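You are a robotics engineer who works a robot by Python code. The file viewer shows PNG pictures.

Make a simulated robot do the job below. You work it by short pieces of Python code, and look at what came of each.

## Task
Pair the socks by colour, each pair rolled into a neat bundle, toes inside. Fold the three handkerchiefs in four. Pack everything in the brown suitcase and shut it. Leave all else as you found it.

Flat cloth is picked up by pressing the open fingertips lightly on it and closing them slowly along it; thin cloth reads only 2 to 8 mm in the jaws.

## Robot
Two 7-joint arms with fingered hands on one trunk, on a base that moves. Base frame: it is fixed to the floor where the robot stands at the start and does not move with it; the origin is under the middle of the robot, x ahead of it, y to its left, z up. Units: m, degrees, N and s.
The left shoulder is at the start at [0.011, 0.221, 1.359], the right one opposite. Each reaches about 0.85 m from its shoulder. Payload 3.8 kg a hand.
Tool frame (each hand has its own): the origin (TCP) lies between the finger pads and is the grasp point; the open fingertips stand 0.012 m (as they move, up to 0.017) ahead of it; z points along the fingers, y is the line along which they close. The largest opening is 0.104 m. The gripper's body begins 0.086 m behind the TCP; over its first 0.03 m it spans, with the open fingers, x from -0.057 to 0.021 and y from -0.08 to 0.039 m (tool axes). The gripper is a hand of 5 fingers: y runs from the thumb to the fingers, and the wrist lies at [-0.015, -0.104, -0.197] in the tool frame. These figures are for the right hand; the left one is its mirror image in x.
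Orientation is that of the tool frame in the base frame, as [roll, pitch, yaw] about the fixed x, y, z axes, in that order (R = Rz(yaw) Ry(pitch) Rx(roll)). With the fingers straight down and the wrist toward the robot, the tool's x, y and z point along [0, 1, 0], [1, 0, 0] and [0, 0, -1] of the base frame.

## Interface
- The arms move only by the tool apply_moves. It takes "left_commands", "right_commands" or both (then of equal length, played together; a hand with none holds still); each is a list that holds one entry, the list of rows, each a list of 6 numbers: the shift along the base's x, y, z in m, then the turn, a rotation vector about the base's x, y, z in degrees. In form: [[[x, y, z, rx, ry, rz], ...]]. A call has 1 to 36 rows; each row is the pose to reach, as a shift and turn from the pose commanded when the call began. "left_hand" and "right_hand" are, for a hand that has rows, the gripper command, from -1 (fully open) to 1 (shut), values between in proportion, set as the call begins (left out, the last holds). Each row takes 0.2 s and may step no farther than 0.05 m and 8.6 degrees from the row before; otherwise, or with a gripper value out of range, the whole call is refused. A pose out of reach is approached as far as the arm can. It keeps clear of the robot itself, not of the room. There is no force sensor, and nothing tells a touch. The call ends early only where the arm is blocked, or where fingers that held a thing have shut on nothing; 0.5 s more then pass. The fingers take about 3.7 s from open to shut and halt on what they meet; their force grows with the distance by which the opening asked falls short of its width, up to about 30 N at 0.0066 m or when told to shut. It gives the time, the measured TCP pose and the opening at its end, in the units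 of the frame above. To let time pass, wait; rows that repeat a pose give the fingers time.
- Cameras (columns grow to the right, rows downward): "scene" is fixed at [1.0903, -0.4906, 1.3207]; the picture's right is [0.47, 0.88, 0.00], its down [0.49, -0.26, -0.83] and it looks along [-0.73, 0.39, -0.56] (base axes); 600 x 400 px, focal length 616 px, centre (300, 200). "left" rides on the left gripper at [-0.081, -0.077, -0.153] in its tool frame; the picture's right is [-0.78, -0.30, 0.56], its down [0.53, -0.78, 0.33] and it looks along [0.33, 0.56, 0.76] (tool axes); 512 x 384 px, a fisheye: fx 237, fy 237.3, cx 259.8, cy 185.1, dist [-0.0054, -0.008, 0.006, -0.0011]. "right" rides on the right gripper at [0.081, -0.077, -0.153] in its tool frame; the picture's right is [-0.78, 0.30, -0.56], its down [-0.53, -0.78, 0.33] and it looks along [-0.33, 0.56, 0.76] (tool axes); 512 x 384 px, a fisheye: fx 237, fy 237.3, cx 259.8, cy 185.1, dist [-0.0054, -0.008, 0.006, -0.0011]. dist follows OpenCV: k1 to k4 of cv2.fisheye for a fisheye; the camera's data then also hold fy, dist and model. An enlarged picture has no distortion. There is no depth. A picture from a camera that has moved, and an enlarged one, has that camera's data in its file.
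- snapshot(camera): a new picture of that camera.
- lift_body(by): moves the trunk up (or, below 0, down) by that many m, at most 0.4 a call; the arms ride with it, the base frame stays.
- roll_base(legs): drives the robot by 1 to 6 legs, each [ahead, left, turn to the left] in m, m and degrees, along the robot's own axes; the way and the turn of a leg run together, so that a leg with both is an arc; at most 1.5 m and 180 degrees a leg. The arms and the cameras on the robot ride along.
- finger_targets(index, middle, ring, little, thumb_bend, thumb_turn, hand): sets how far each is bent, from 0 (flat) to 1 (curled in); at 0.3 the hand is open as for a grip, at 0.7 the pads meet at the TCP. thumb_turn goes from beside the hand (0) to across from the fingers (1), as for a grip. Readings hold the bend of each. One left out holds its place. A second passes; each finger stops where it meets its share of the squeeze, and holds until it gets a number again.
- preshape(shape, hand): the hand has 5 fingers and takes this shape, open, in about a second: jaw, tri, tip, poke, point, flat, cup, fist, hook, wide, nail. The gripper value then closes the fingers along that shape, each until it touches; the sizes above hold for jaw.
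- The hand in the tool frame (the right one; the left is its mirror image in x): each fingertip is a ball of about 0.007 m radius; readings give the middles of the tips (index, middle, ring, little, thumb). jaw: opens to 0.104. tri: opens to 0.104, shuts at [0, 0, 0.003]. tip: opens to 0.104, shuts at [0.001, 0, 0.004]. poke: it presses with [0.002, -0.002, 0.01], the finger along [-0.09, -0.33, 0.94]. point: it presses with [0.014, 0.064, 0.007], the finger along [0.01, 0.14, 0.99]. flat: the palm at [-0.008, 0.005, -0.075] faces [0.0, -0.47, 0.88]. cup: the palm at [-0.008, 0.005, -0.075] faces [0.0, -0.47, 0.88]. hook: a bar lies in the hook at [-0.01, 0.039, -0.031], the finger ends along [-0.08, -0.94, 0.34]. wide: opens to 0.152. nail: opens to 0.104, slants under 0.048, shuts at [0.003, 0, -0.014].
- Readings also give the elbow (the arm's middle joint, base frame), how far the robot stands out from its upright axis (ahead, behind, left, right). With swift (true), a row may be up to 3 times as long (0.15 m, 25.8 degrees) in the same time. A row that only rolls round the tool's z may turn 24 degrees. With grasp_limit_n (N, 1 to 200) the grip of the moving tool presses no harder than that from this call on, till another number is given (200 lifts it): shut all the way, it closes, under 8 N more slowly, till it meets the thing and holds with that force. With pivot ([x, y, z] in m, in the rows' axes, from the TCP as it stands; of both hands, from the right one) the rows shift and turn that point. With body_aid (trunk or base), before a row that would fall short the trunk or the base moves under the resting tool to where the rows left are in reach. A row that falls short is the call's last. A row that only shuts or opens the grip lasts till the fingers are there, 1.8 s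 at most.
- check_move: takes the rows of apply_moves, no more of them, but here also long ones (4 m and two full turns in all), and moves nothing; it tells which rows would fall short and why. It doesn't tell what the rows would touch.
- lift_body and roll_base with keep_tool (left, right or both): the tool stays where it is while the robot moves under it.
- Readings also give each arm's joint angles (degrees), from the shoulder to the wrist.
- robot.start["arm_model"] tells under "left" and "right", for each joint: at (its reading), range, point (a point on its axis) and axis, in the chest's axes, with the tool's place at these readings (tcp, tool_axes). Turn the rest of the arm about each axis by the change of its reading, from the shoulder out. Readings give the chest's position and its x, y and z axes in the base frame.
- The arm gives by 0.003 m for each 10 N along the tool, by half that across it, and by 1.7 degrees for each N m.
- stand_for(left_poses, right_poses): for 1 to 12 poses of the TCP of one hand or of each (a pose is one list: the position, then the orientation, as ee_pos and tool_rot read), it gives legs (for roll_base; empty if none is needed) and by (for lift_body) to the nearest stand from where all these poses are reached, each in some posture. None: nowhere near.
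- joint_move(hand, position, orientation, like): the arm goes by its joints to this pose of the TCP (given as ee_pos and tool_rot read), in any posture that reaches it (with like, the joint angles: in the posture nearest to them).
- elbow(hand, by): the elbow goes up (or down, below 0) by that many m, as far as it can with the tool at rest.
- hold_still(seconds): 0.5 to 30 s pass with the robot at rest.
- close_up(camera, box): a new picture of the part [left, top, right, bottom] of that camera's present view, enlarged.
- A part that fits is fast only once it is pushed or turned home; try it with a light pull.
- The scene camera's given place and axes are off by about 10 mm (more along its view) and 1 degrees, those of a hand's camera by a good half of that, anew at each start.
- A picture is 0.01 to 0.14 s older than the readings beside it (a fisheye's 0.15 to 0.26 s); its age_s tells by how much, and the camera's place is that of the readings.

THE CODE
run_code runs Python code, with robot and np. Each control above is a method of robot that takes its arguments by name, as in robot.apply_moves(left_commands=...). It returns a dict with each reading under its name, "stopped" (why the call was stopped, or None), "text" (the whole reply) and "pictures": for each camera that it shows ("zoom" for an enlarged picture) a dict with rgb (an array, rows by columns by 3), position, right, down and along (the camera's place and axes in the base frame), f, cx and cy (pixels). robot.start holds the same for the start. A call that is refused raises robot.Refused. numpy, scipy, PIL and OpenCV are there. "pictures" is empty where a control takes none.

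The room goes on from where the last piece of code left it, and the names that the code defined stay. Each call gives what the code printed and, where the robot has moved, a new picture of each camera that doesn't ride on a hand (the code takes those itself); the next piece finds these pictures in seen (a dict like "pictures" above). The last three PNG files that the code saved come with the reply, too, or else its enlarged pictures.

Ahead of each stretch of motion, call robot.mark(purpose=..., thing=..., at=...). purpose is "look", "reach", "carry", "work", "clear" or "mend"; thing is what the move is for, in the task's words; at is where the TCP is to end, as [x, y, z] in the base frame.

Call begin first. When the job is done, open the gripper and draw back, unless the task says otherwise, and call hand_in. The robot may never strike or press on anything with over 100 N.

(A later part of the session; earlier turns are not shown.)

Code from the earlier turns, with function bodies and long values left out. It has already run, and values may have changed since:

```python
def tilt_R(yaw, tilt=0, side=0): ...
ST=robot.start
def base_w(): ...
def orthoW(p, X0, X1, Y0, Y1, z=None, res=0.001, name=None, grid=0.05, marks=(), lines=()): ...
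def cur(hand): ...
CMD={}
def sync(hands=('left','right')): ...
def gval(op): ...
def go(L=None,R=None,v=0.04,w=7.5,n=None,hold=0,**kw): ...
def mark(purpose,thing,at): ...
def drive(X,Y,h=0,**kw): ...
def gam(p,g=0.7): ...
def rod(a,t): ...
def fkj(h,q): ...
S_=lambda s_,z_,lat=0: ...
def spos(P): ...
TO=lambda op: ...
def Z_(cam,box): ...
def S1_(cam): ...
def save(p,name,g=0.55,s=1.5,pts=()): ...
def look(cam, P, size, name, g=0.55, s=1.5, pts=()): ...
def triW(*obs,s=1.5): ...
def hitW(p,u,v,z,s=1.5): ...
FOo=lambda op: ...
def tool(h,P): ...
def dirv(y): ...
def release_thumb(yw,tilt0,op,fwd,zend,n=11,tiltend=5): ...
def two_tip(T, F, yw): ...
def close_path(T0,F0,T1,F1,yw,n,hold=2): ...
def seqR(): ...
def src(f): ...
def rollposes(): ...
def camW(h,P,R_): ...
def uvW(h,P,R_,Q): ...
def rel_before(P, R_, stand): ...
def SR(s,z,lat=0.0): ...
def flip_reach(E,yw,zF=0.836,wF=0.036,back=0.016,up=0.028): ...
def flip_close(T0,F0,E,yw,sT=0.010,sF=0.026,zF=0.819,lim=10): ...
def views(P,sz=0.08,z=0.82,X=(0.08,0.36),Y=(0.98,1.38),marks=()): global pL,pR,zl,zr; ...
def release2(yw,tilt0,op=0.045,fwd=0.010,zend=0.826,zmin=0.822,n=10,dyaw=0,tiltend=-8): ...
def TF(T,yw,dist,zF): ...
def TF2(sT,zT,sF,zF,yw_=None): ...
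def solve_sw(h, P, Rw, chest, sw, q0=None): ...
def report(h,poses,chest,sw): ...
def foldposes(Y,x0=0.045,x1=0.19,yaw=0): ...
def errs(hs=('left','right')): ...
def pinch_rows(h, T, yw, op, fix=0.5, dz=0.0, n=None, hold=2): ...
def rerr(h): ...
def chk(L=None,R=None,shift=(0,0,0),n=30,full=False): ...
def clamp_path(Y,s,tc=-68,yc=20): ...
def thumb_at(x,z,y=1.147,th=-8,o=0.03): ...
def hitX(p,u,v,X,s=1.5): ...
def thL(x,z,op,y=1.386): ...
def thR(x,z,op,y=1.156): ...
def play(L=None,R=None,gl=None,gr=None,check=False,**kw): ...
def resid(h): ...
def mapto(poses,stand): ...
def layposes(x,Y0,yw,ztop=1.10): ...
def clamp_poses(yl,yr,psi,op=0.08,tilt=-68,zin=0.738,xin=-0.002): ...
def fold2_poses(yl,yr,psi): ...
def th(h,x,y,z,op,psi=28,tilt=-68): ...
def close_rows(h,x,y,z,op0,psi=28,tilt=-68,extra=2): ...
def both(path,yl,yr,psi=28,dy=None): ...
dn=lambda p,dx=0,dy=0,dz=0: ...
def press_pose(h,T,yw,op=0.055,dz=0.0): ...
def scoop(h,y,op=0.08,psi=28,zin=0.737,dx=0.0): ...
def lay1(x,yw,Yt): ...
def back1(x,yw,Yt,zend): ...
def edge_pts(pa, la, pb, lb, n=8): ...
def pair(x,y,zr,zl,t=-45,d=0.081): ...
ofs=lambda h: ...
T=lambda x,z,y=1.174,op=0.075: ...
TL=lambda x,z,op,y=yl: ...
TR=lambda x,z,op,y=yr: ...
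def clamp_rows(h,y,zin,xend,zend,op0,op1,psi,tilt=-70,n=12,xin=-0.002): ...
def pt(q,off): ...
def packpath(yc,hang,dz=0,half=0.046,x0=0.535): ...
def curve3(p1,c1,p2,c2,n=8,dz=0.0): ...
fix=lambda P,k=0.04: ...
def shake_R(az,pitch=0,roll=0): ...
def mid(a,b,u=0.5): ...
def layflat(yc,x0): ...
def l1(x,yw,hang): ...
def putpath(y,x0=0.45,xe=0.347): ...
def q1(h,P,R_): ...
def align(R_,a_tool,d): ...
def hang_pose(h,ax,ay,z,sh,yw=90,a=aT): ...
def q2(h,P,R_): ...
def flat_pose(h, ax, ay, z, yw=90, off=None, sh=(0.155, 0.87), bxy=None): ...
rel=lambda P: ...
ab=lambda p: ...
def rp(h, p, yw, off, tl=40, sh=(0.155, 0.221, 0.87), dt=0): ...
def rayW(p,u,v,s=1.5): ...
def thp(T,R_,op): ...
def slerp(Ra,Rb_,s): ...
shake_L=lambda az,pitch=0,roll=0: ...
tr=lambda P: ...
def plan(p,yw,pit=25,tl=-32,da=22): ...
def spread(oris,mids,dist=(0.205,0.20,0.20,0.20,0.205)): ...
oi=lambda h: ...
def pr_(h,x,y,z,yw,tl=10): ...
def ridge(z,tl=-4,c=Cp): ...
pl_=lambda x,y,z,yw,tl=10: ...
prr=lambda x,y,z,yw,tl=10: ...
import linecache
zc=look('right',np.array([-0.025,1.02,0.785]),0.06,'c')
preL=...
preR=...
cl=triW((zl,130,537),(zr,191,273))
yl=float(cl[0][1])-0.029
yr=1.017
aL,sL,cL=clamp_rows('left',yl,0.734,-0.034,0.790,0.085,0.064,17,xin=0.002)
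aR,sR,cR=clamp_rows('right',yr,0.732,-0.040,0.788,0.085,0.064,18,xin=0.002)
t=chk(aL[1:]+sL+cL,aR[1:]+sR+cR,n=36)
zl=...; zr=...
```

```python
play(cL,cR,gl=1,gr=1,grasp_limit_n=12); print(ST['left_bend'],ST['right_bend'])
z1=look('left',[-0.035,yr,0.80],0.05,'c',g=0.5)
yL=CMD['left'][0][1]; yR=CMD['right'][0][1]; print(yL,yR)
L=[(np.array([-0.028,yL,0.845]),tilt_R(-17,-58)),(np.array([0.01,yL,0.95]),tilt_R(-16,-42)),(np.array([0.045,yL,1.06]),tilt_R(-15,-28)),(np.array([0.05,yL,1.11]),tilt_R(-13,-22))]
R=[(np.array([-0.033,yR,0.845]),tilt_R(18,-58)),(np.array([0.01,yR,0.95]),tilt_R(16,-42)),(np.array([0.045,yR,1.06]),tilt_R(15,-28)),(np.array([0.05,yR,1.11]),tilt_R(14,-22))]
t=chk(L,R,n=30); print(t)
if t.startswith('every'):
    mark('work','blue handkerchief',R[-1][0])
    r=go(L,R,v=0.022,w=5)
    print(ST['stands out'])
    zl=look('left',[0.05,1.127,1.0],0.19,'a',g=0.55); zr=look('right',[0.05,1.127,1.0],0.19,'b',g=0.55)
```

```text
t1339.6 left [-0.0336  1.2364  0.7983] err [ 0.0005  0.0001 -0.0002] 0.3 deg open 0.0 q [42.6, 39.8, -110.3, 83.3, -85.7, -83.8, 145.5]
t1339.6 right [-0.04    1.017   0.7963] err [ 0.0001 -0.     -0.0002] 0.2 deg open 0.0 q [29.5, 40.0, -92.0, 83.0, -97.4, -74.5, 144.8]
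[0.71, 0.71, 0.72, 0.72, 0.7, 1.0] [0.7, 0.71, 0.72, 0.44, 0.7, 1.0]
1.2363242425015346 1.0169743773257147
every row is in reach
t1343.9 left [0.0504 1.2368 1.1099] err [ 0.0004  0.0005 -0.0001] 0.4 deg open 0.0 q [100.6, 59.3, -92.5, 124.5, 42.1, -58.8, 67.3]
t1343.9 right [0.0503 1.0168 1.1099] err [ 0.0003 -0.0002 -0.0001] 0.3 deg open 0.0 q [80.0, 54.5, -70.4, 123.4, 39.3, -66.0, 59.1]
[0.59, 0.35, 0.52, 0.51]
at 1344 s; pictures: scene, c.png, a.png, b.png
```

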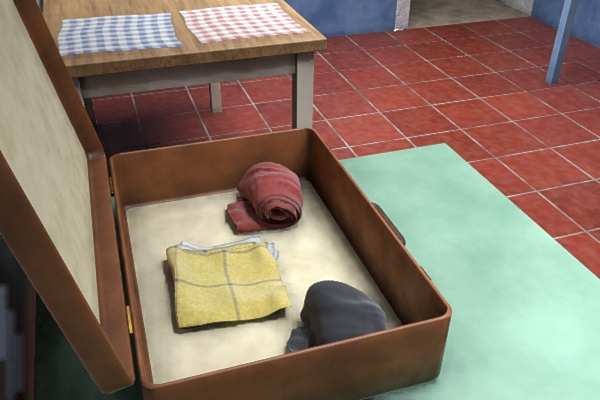

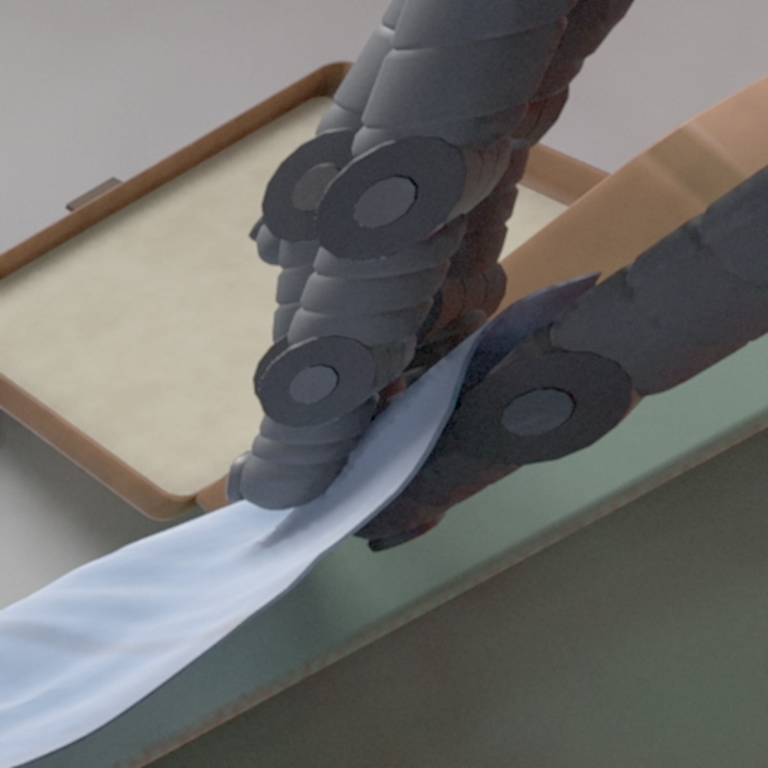

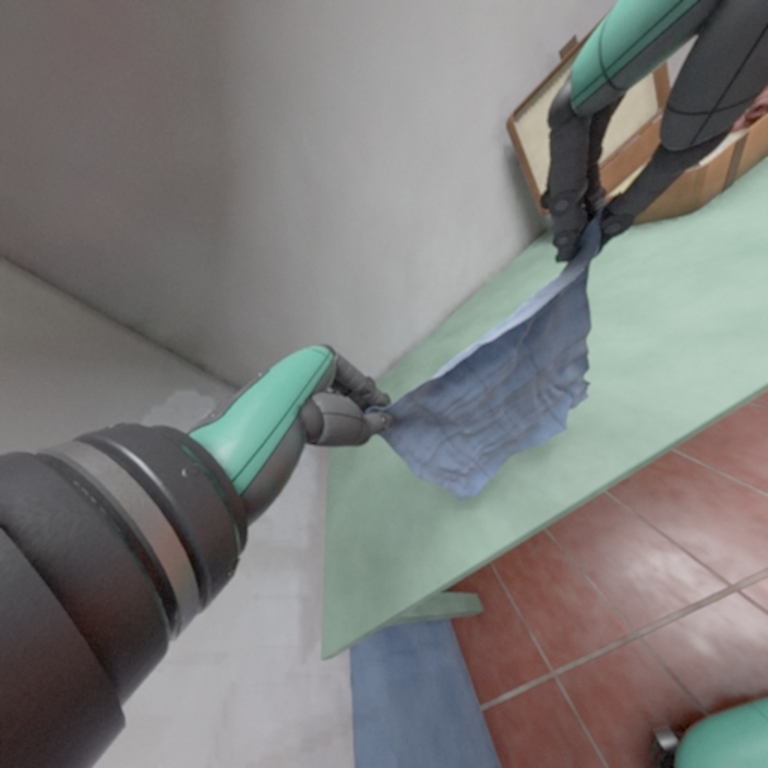

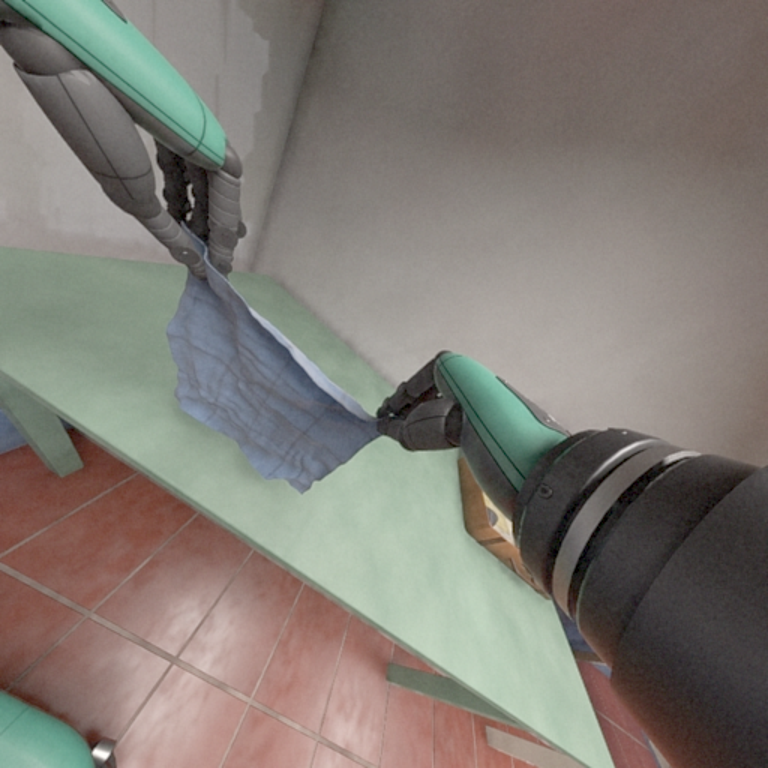

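```python
robot.hold_still(seconds=0.5)
zl=look('left',[0.04,1.127,0.93],0.15,'a',g=0.5); zr=look('right',[0.04,1.127,0.93],0.15,'b',g=0.5)
```

```text
at 1346 s; pictures: scene, a.png, b.png
```

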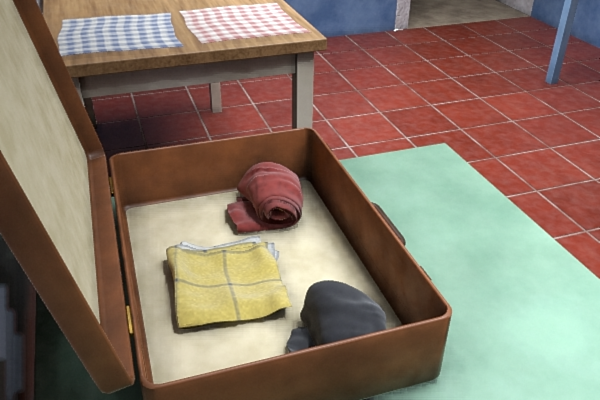

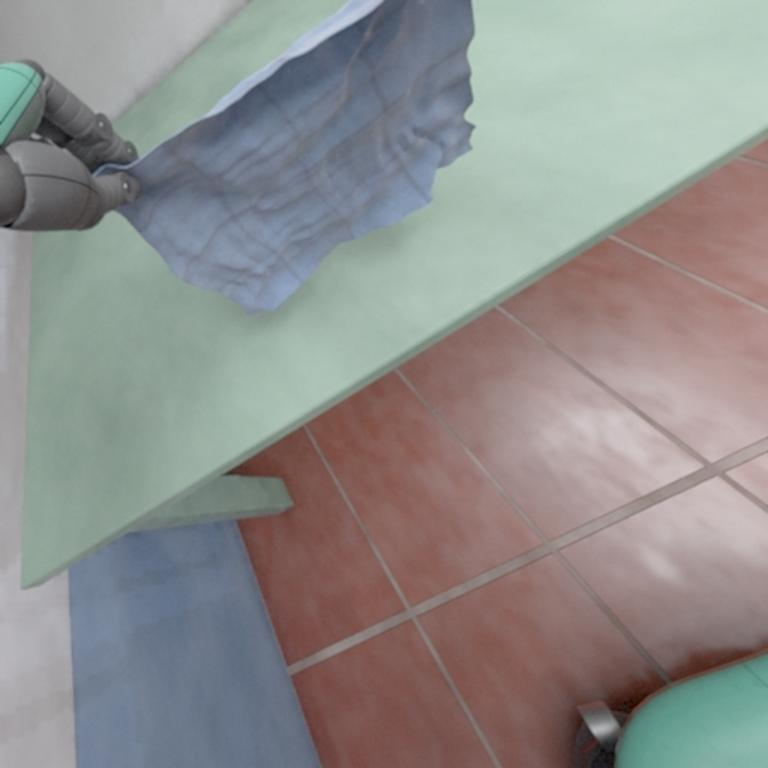

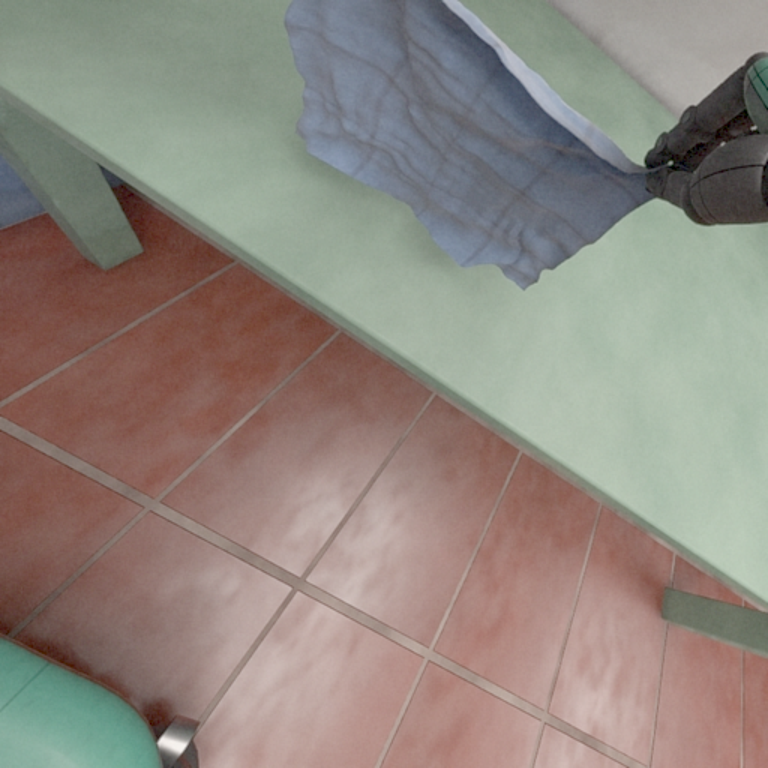

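```python
for a,b in (((262,311),(307,151)),((248,310),(297,127)),((472,150),(525,289)),((475,125),(538,280)),((432,200),(465,266)),((338,245),(410,205))):
    print(triW((zl,*a),(zr,*b)))
zl=look('left',[0.07,1.127,0.90],0.10,'a',g=0.5); zr=look('right',[0.07,1.127,0.90],0.10,'b',g=0.5)
```

```text
(array([0.0652, 1.2659, 0.8175]), array([0.0015, 0.0015]))
(array([0.0573, 1.2698, 0.8613]), array([0.0001, 0.0001]))
(array([0.0657, 1.0021, 0.8505]), array([0.0015, 0.0015]))
(array([0.0597, 1.0039, 0.8966]), array([0.0007, 0.0007]))
(array([0.0467, 1.0669, 0.8599]), array([0.0011, 0.0011]))
(array([0.0708, 1.1535, 0.8362]), array([0.0012, 0.0012]))
at 1346 s; pictures: a.png, b.png
```

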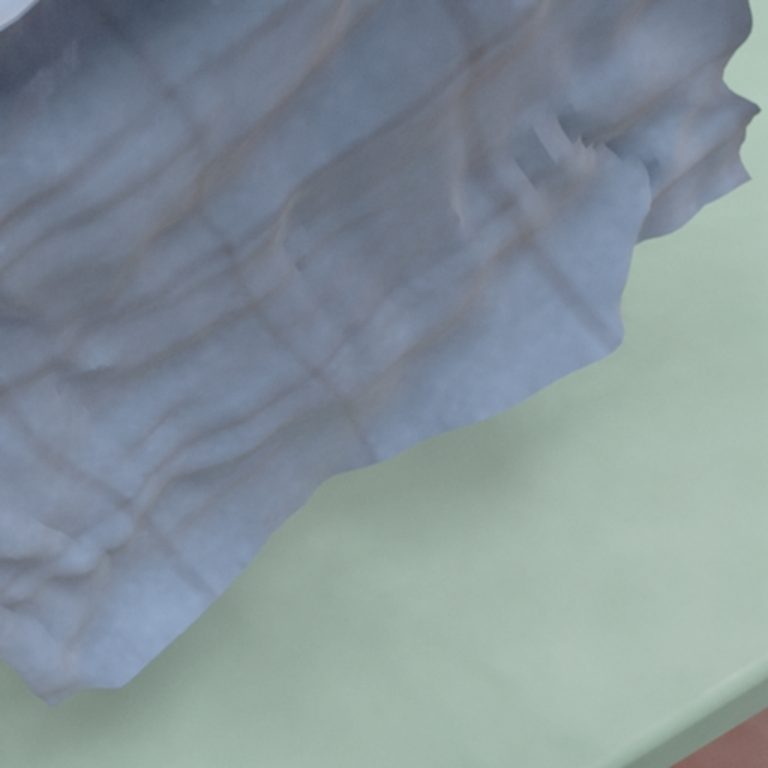

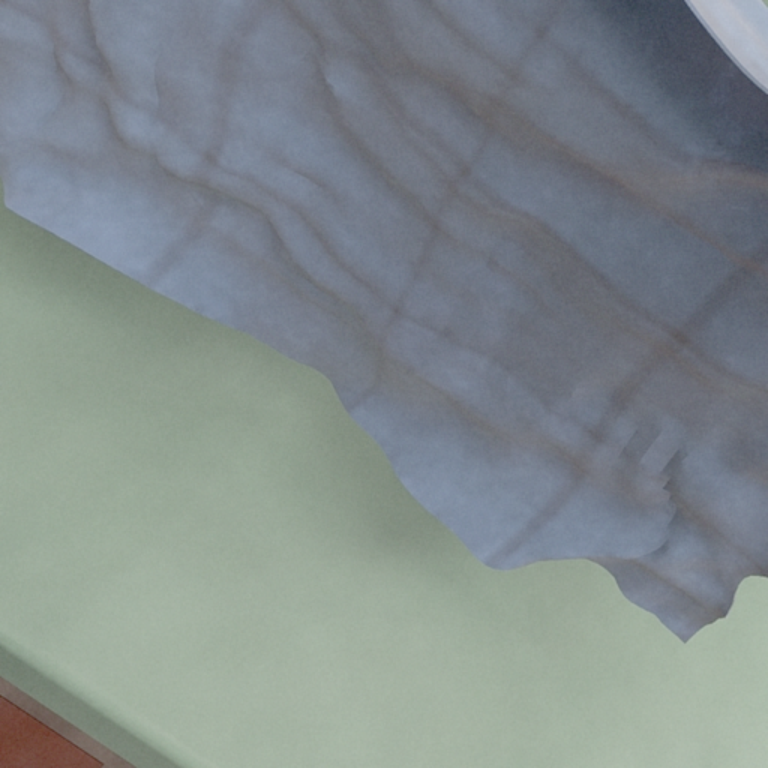

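```python
import linecache
sync(); print(base_w(),cur('left')[0],cur('right')[0],ST['left_opening'],ST['right_opening'],ST['stands out'])
zl=look('left',[0.05,1.13,0.99],0.19,'a',g=0.55); zr=look('right',[0.05,1.13,0.99],0.19,'b',g=0.55)
st2=(-0.40,0.92,50); Yt=1.19
xL,xR=-0.030,0.189
L0=l1(xL,76,0.25); R0=l1(xR,95,0.25)
print(chk(mapto(L0+back1(xL,76,Yt,0.815),st2),mapto(R0+back1(xR,95,Yt,0.828),st2),n=36))
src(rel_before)
```

```text
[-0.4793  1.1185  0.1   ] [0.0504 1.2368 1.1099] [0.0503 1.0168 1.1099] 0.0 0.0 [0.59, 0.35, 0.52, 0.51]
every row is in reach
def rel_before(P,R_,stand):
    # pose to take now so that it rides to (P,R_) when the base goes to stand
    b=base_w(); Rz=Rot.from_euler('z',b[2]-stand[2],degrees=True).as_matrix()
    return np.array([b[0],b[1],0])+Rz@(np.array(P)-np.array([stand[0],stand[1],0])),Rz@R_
at 1346 s; pictures: scene, a.png, b.png
```

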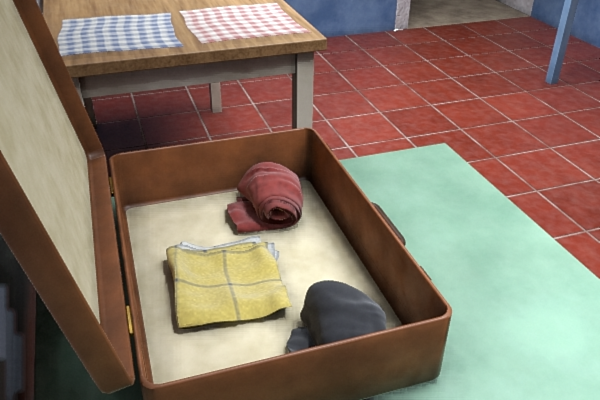

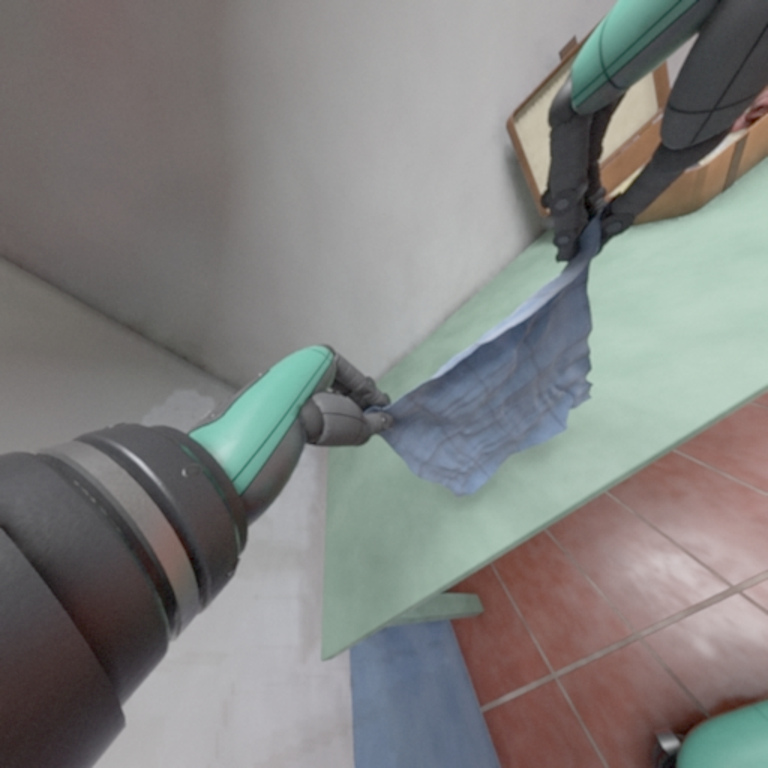

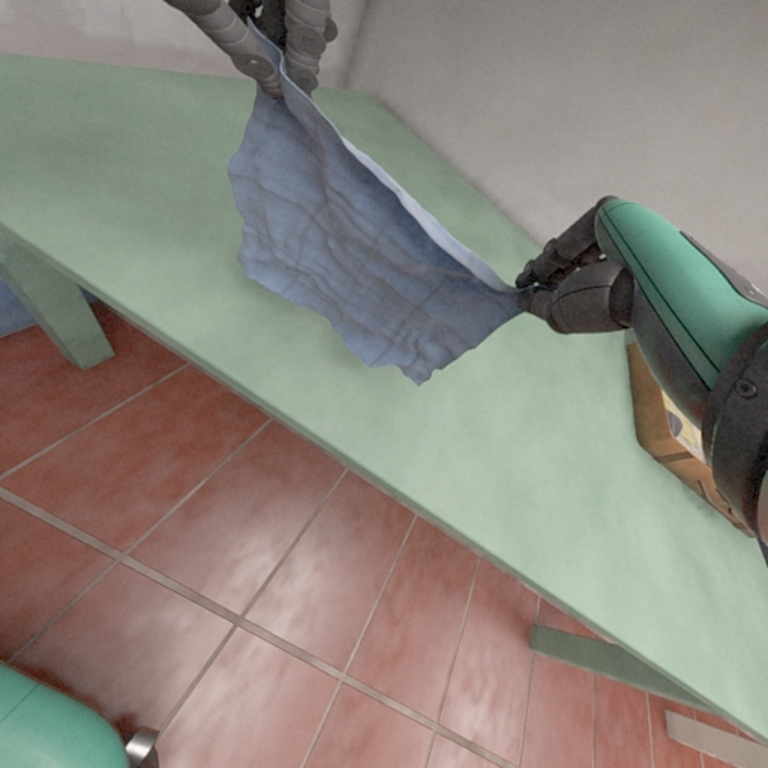

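```python
L0=l1(xL,76,0.262); R0=l1(xR,95,0.262)
mark('carry','blue handkerchief',R0[0][0])
r=drive(*st2); print(r.get('stopped'))
if not r.get('stopped'):
    t=chk(L0[:1],R0[:1]); print(t)
    if t.startswith('every'):
        r=go(L0[:1],R0[:1],v=0.025,w=5)
    pL=S1_('left'); pR=S1_('right')
    zl=look('left',[0.08,1.172,0.93],0.17,'a',g=0.55); zr=look('right',[0.08,1.172,0.93],0.17,'b',g=0.55)
```

```text
base [-0.4002  0.9168 49.1   ]
t1348.9 left [-0.1441  1.3946  1.11  ] err [0. 0. 0.] 0.0 deg open 0.0 q [100.5, 59.4, -92.3, 124.3, 42.6, -58.5, 67.3]
t1348.9 right [0.0227 1.2509 1.1098] err [0. 0. 0.] 0.0 deg open 0.0 q [80.0, 54.6, -70.4, 123.5, 39.2, -66.0, 59.2]
None
every row is in reach
t1351.7 left [-0.0306  1.1721  1.0805] err [-0.0006  0.0001  0.0005] 0.2 deg open 0.0 q [104.6, -8.7, -97.8, 93.7, 51.4, -115.2, 120.2]
t1351.7 right [0.1888 1.1723 1.0803] err [-0.0002  0.0003  0.0003] 0.2 deg open 0.0 q [72.1, 69.2, -63.1, 89.5, 116.5, -45.8, -40.4]
at 1352 s; pictures: scene, a.png, b.png
```

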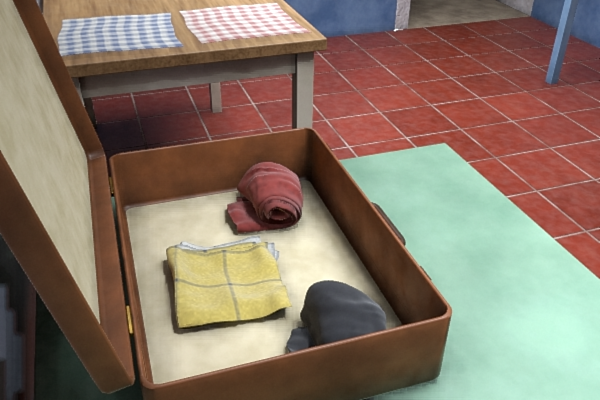

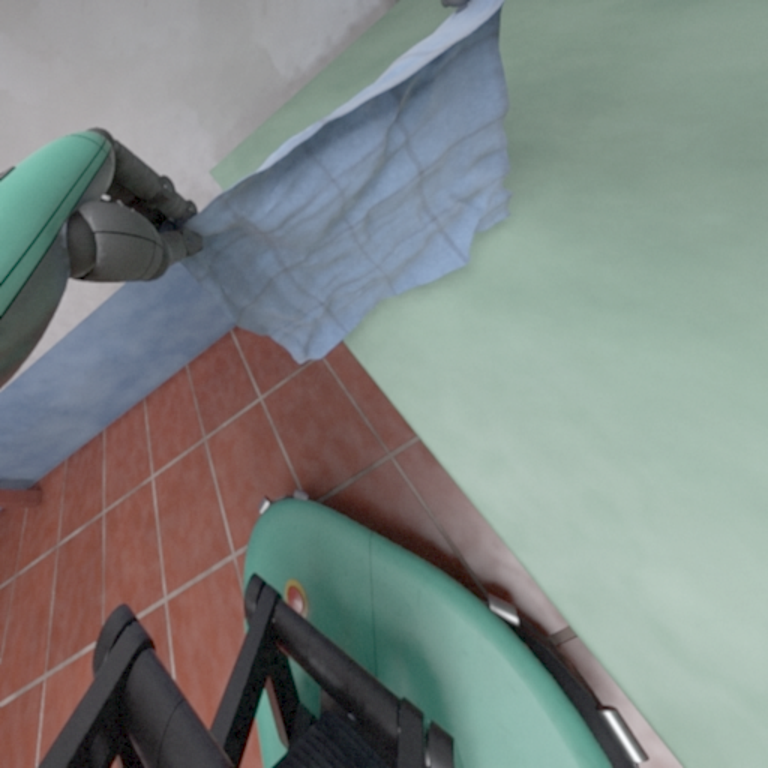

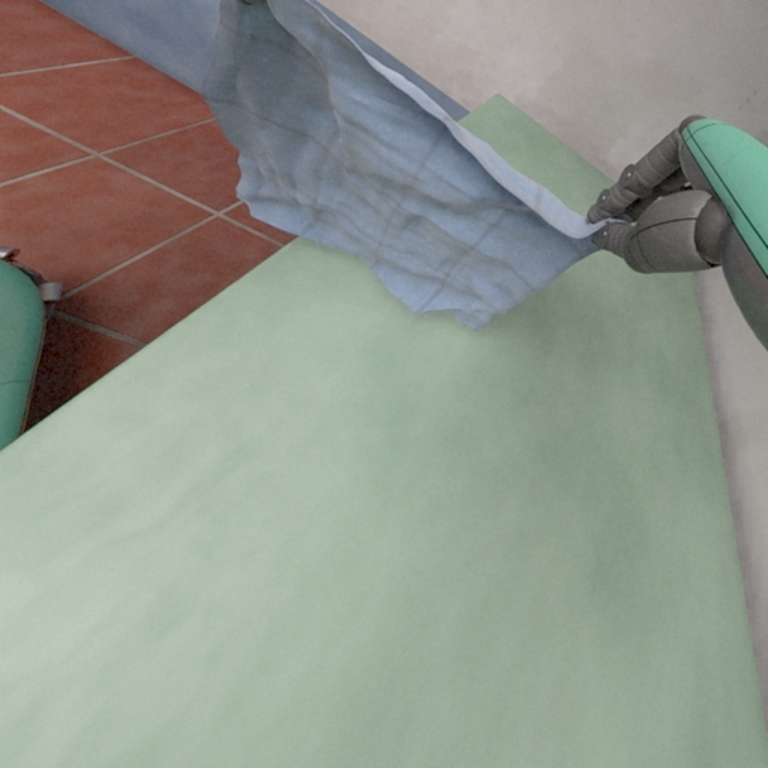

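```python
print('BL',triW((zl,302,362),(zr,252,215)),'BR',triW((zl,508,214),(zr,476,331)),'B3',triW((zl,467,265),(zr,418,315)),'Bm',triW((zl,395,296),(zr,368,266)))
print(curve3(zl,[(302,362),(322,358),(345,337),(365,315),(395,296),(430,282),(467,265),(476,235),(508,214)],zr,[(237,192),(252,215),(300,237),(340,252),(368,266),(390,292),(418,315),(450,310),(476,331)],10))
z1=look('left',[0.189,1.172,1.075],0.055,'a',g=0.55); z2=look('right',[-0.03,1.172,1.075],0.055,'b',g=0.55)
```

```text
BL (array([-0.0826,  1.2129,  0.7429]), array([0.0055, 0.0055])) BR (array([0.1963, 1.1725, 0.8386]), array([0.0032, 0.0032])) B3 (array([0.1338, 1.1626, 0.8313]), array([0.0053, 0.0053])) Bm (array([0.0632, 1.1775, 0.8372]), array([0.0078, 0.0078]))
[[ 0.1678  0.7557  1.8929  0.0002 49.    ]
 [ 0.1106  0.7538  1.9355  0.     57.    ]
 [ 0.0474  0.7009  2.0502  0.0016 65.    ]
 [-0.1263 -0.0512  3.9354  0.0004 66.    ]
 [ 0.1069  1.2942  0.5149  0.0004 55.    ]
 [ 0.1467  1.2638  0.5691  0.0026 61.    ]
 [ 0.1369  1.1887  0.7635  0.0086 61.    ]
 [ 0.1322  1.1535  0.8636  0.0052 61.    ]
 [ 0.1204  1.1263  0.9496  0.0002 58.    ]
 [ 0.1245  1.1152  0.9761  0.     60.    ]]
at 1354 s; pictures: a.png, b.png
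```

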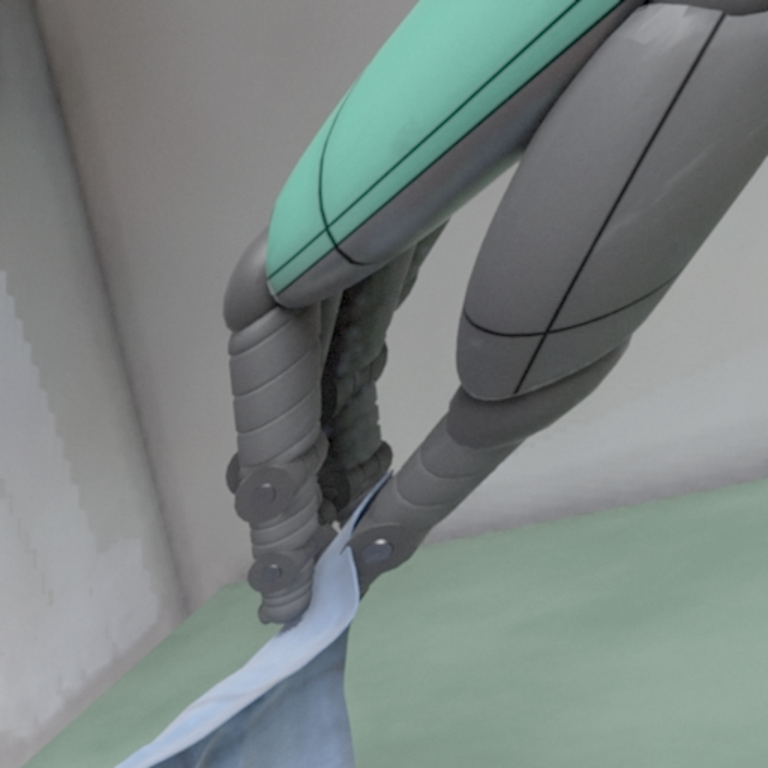

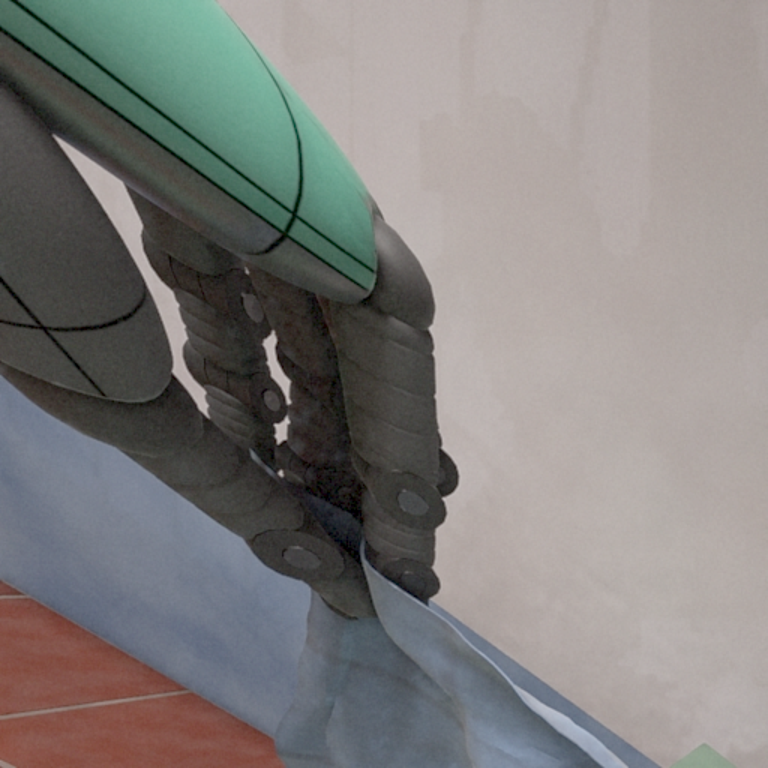

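```python
print(triW((zl,302,362),(zr,237,192)),triW((zl,322,358),(zr,252,215)))
print(triW((zl,508,214),(zr,476,331)),triW((zl,508,195),(zr,490,318)))
z1=look('left',[0.06,1.172,0.85],0.15,'a',g=0.5); z2=look('right',[0.06,1.172,0.85],0.15,'b',g=0.5)
```

```text
(array([-0.057 ,  1.1726,  0.857 ]), array([0.0097, 0.0097])) (array([-0.039 ,  1.1688,  0.8431]), array([0.0084, 0.0084]))
(array([0.1963, 1.1725, 0.8386]), array([0.0032, 0.0032])) (array([0.1948, 1.1721, 0.8759]), array([0.0052, 0.0052]))
at 1354 s; pictures: a.png, b.png
```

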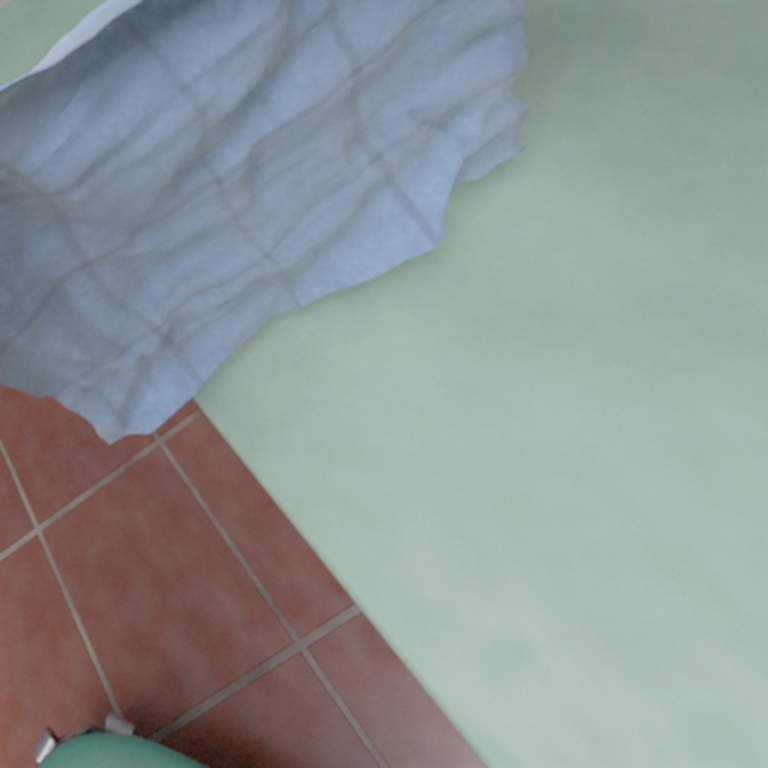

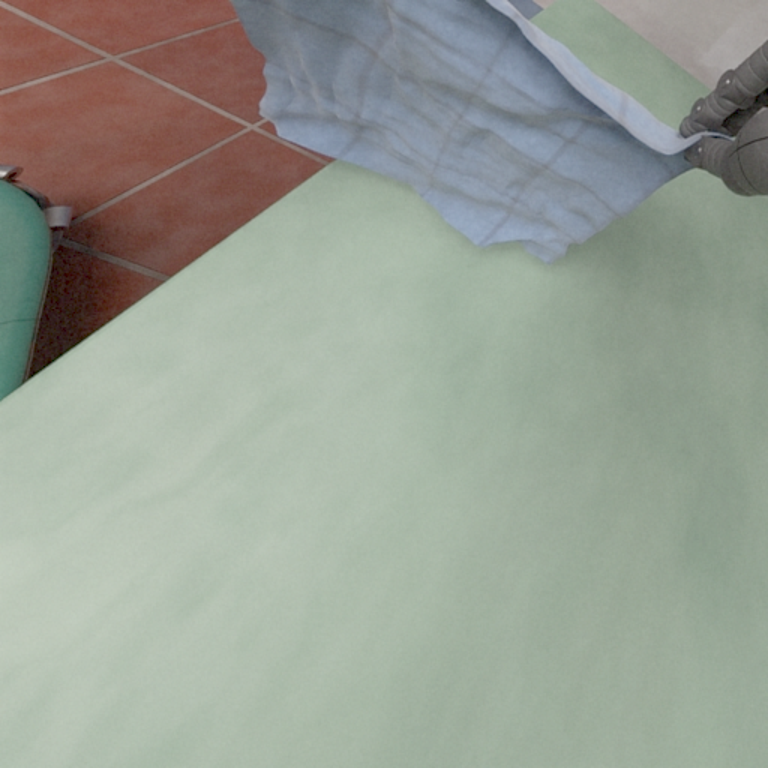

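```python
xL,xR=-0.032,0.187
L0=l1(xL,76,0.240); R0=l1(xR,95,0.244)
t=chk(L0,R0); print(t)
if t.startswith('every'):
    mark('work','blue handkerchief',R0[-1][0])
    r=go(L0,R0,v=0.015,w=5)
    pL=S1_('left'); pR=S1_('right')
    orthoW(gam(pL,0.55),-0.1,0.3,1.05,1.45,z=0.803,res=0.0006,name='a',grid=0.025)
    orthoW(gam(pR,0.55),-0.1,0.3,1.05,1.45,z=0.803,res=0.0006,name='b',grid=0.025)
    save(pL,'c',0.55,1.5)
```

```text
every row is in reach
t1358.4 left [-0.032   1.3278  0.9014] err [-0.     -0.0002 -0.0006] 0.6 deg open 0.0 q [82.2, 7.3, -106.3, 83.8, 25.9, -92.8, 114.6]
t1358.4 right [0.1869 1.3279 0.9059] err [-0.0001 -0.0001 -0.0001] 0.4 deg open 0.0 q [66.8, 30.4, -65.3, 45.9, 113.7, -39.1, -60.1]
at 1358 s; pictures: scene, a.png, b.png, c.png
```

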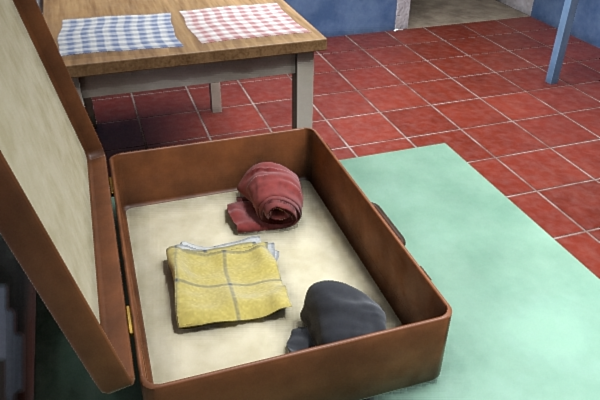

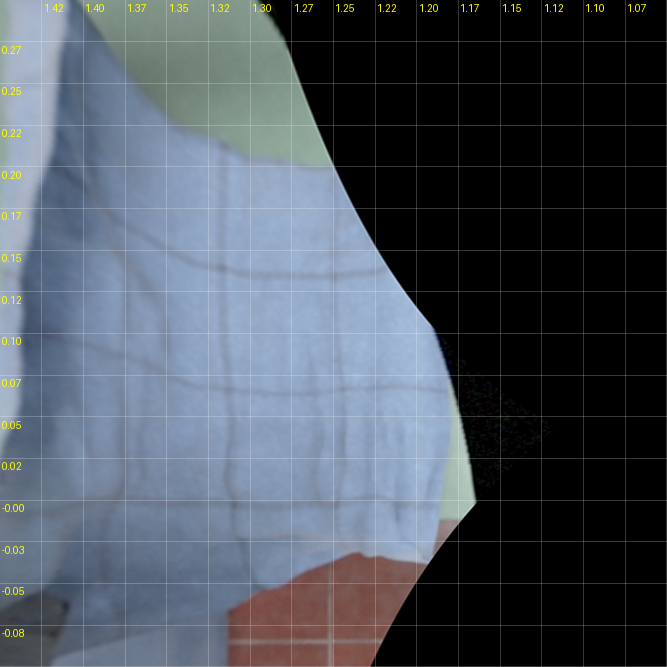

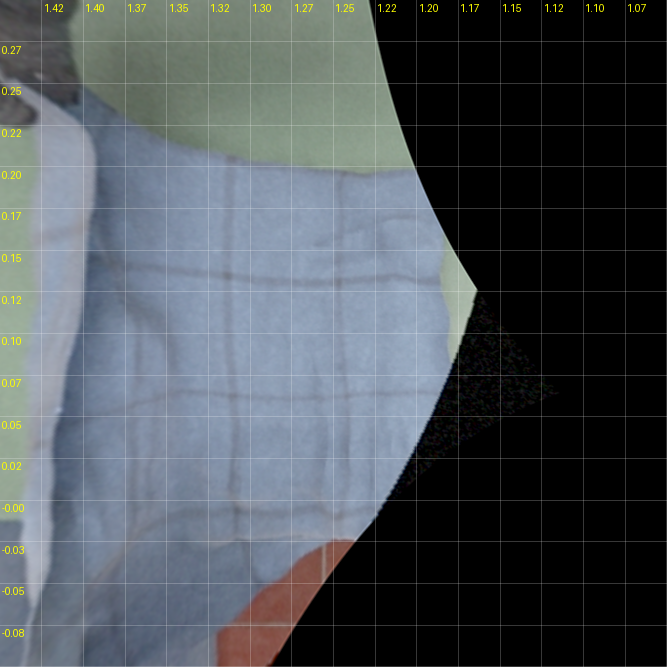

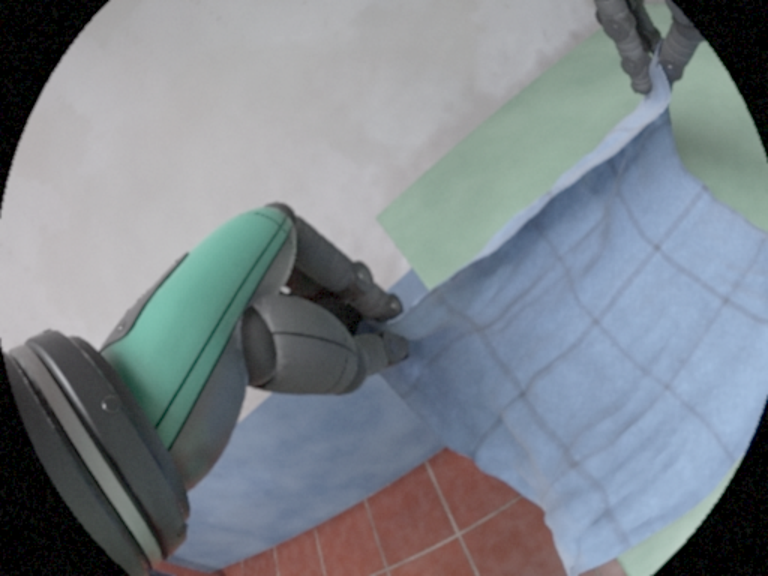

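```python
L=[(np.array([-0.036,1.272,0.891]),tilt_R(76,-27)),(np.array([-0.042,1.232,0.858]),tilt_R(76,-33)),(np.array([-0.045,1.210,0.824]),tilt_R(76,-38))]
R=[(np.array([0.183,1.272,0.893]),tilt_R(93,-27)),(np.array([0.177,1.232,0.860]),tilt_R(92,-33)),(np.array([0.174,1.210,0.830]),tilt_R(92,-35))]
t=chk(L,R); print(t)
if t.startswith('every'):
    mark('work','blue handkerchief',R[-1][0])
    r=go(L,R,v=0.015,w=5)
    zl=look('left',[0.07,1.20,0.815],0.11,'a',g=0.5); zr=look('right',[0.06,1.20,0.815],0.11,'b',g=0.5)
    orthoW(gam(S1_('right'),0.55),-0.1,0.3,1.05,1.45,z=0.803,res=0.0006,name='c',grid=0.025)
```

```text
every row is in reach
t1362.7 left [-0.0454  1.2096  0.824 ] err [-0.0004 -0.0004  0.    ] 0.2 deg open 0.0 q [54.7, -8.6, -105.9, 69.9, -10.6, -109.3, 117.2]
t1362.7 right [0.1735 1.2102 0.8298] err [-0.0005  0.0002 -0.0002] 0.2 deg open 0.0 q [32.3, 44.5, -40.7, 66.6, 136.5, -32.4, -92.4]
at 1363 s; pictures: scene, a.png, b.png, c.png
```

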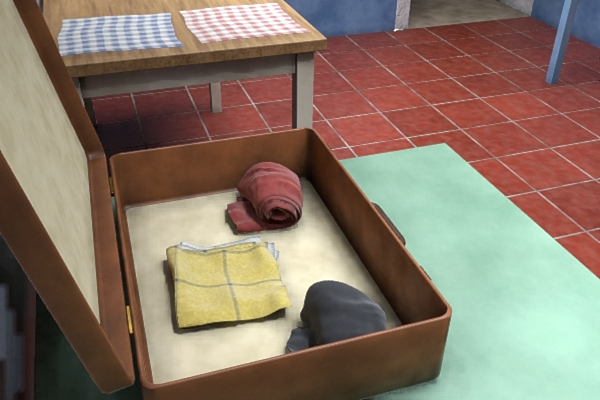

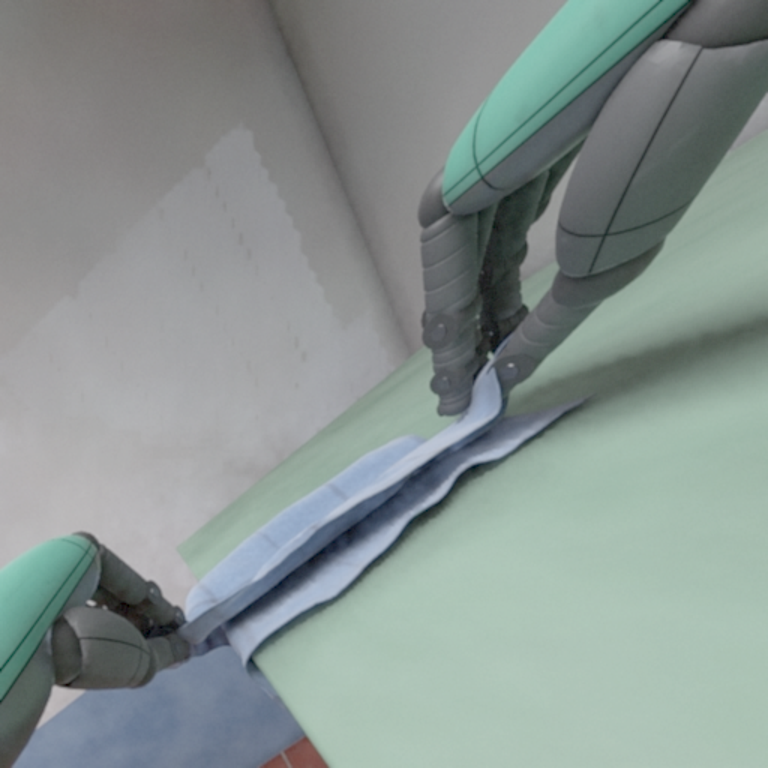

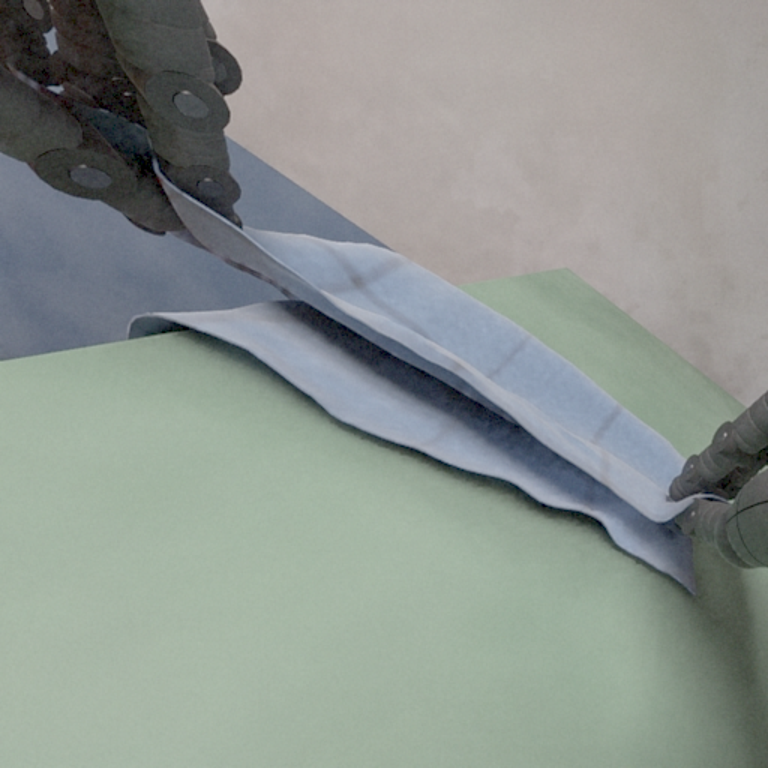

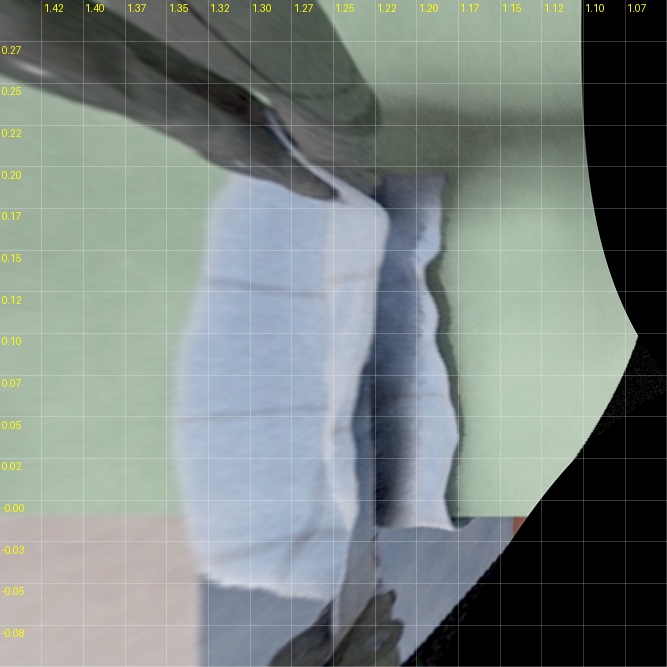

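```python
print('held',curve3(zr,[(155,165),(240,228),(330,298),(420,358),(510,416),(590,476),(660,520),(700,495)],zl,[(178,628),(230,598),(300,548),(370,498),(430,462),(490,425),(500,385),(495,350)],8))
print('free',curve3(zr,[(135,318),(180,328),(245,352),(330,414),(420,450),(510,482),(590,513),(692,592)],zl,[(245,665),(275,628),(335,595),(375,560),(415,518),(460,472),(505,455),(585,402)],8))
print(triW((zl,585,402),(zr,692,592)))
```

```text
held [[-0.0349  1.1896  0.8379  0.0042  0.    ]
 [-0.0314  1.2103  0.8261  0.0004  2.    ]
 [-0.0026  1.2053  0.8246  0.0004 10.    ]
 [ 0.0277  1.2018  0.8246  0.0004 19.    ]
 [ 0.061   1.1971  0.8257  0.0002 30.    ]
 [ 0.0968  1.1928  0.8258  0.0002 43.    ]
 [ 0.1396  1.1996  0.8179  0.     56.    ]
 [ 0.3654  1.5785  0.6469  0.0002 43.    ]]
free [[ 0.0014  1.1535  0.8212  0.      7.    ]
 [ 0.0027  1.1743  0.8079  0.001   7.    ]
 [ 0.025   1.1738  0.8065  0.0004 15.    ]
 [ 0.0457  1.1852  0.796   0.0004 21.    ]
 [ 0.0725  1.2112  0.7794  0.     26.    ]
 [ 0.1151  1.2317  0.7707  0.     35.    ]
 [ 0.1523  1.1938  0.8015  0.0002 58.    ]
 [ 0.1967  1.1861  0.8001  0.0008 79.    ]]
(array([0.1967, 1.1861, 0.8001]), array([0.0004, 0.0004]))
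at 1363 s; pictures: none, as the robot has not moved
```

```python
L=[(np.array([-0.046,1.198,0.817]),tilt_R(76,-40))]; R=[(np.array([0.173,1.201,0.828]),tilt_R(92,-38))]
L2=[(np.array([-0.083,1.190,0.817]),tilt_R(74,-35)),(np.array([-0.105,1.18,0.842]),tilt_R(70,-28))]
R2=[(np.array([0.220,1.188,0.829]),tilt_R(93,-31)),(np.array([0.236,1.177,0.86]),tilt_R(93,-24))]
t=chk(L+L2,R+R2); print(t)
if t.startswith('every'):
    r=go(L,R,v=0.008,w=3)
    mark('clear','blue handkerchief',R2[-1][0])
    r=play([CMD['left']]*2,[CMD['right']]*2,gl=gval(0.024),gr=gval(0.024))
    r=go(L2,R2,v=0.012,w=5)
    pL=S1_('left'); pR=S1_('right')
    save(pL,'a',0.5,1.5); save(pR,'b',0.5,1.5)
    orthoW(gam(pR,0.5),-0.1,0.3,1.05,1.45,z=0.805,res=0.0006,name='c',grid=0.025)
```

```text
every row is in reach
t1363.8 left [-0.0461  1.1988  0.8172] err [-0.0001  0.0008  0.0002] 0.2 deg open 0.0 q [50.8, -10.6, -105.2, 66.2, -16.1, -109.5, 116.7]
t1363.8 right [0.1729 1.2005 0.8281] err [-0.0001 -0.0005  0.0001] 0.3 deg open 0.0 q [28.4, 43.8, -36.1, 66.5, 139.5, -34.5, -97.9]
t1365.6 left [-0.0461  1.1987  0.8173] err [-0.0001  0.0007  0.0003] 0.3 deg open 0.0249 q [50.8, -10.6, -105.2, 66.2, -16.1, -109.5, 116.8]
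t1365.6 right [0.1717 1.2013 0.8283] err [-0.0013  0.0003  0.0003] 0.3 deg open 0.0249 q [28.0, 43.5, -35.5, 66.7, 139.7, -34.5, -98.5]
t1367.8 left [-0.1056  1.1805  0.8423] err [-0.0006  0.0005  0.0003] 0.3 deg open 0.0249 q [44.5, 6.5, -94.3, 97.3, -21.7, -111.4, 103.0]
t1367.8 right [0.2348 1.177  0.8599] err [-0.0012  0.     -0.0001] 0.2 deg open 0.0249 q [46.1, 50.0, -50.0, 60.3, 126.0, -40.8, -76.8]
at 1368 s; pictures: scene, a.png, b.png, c.png
```

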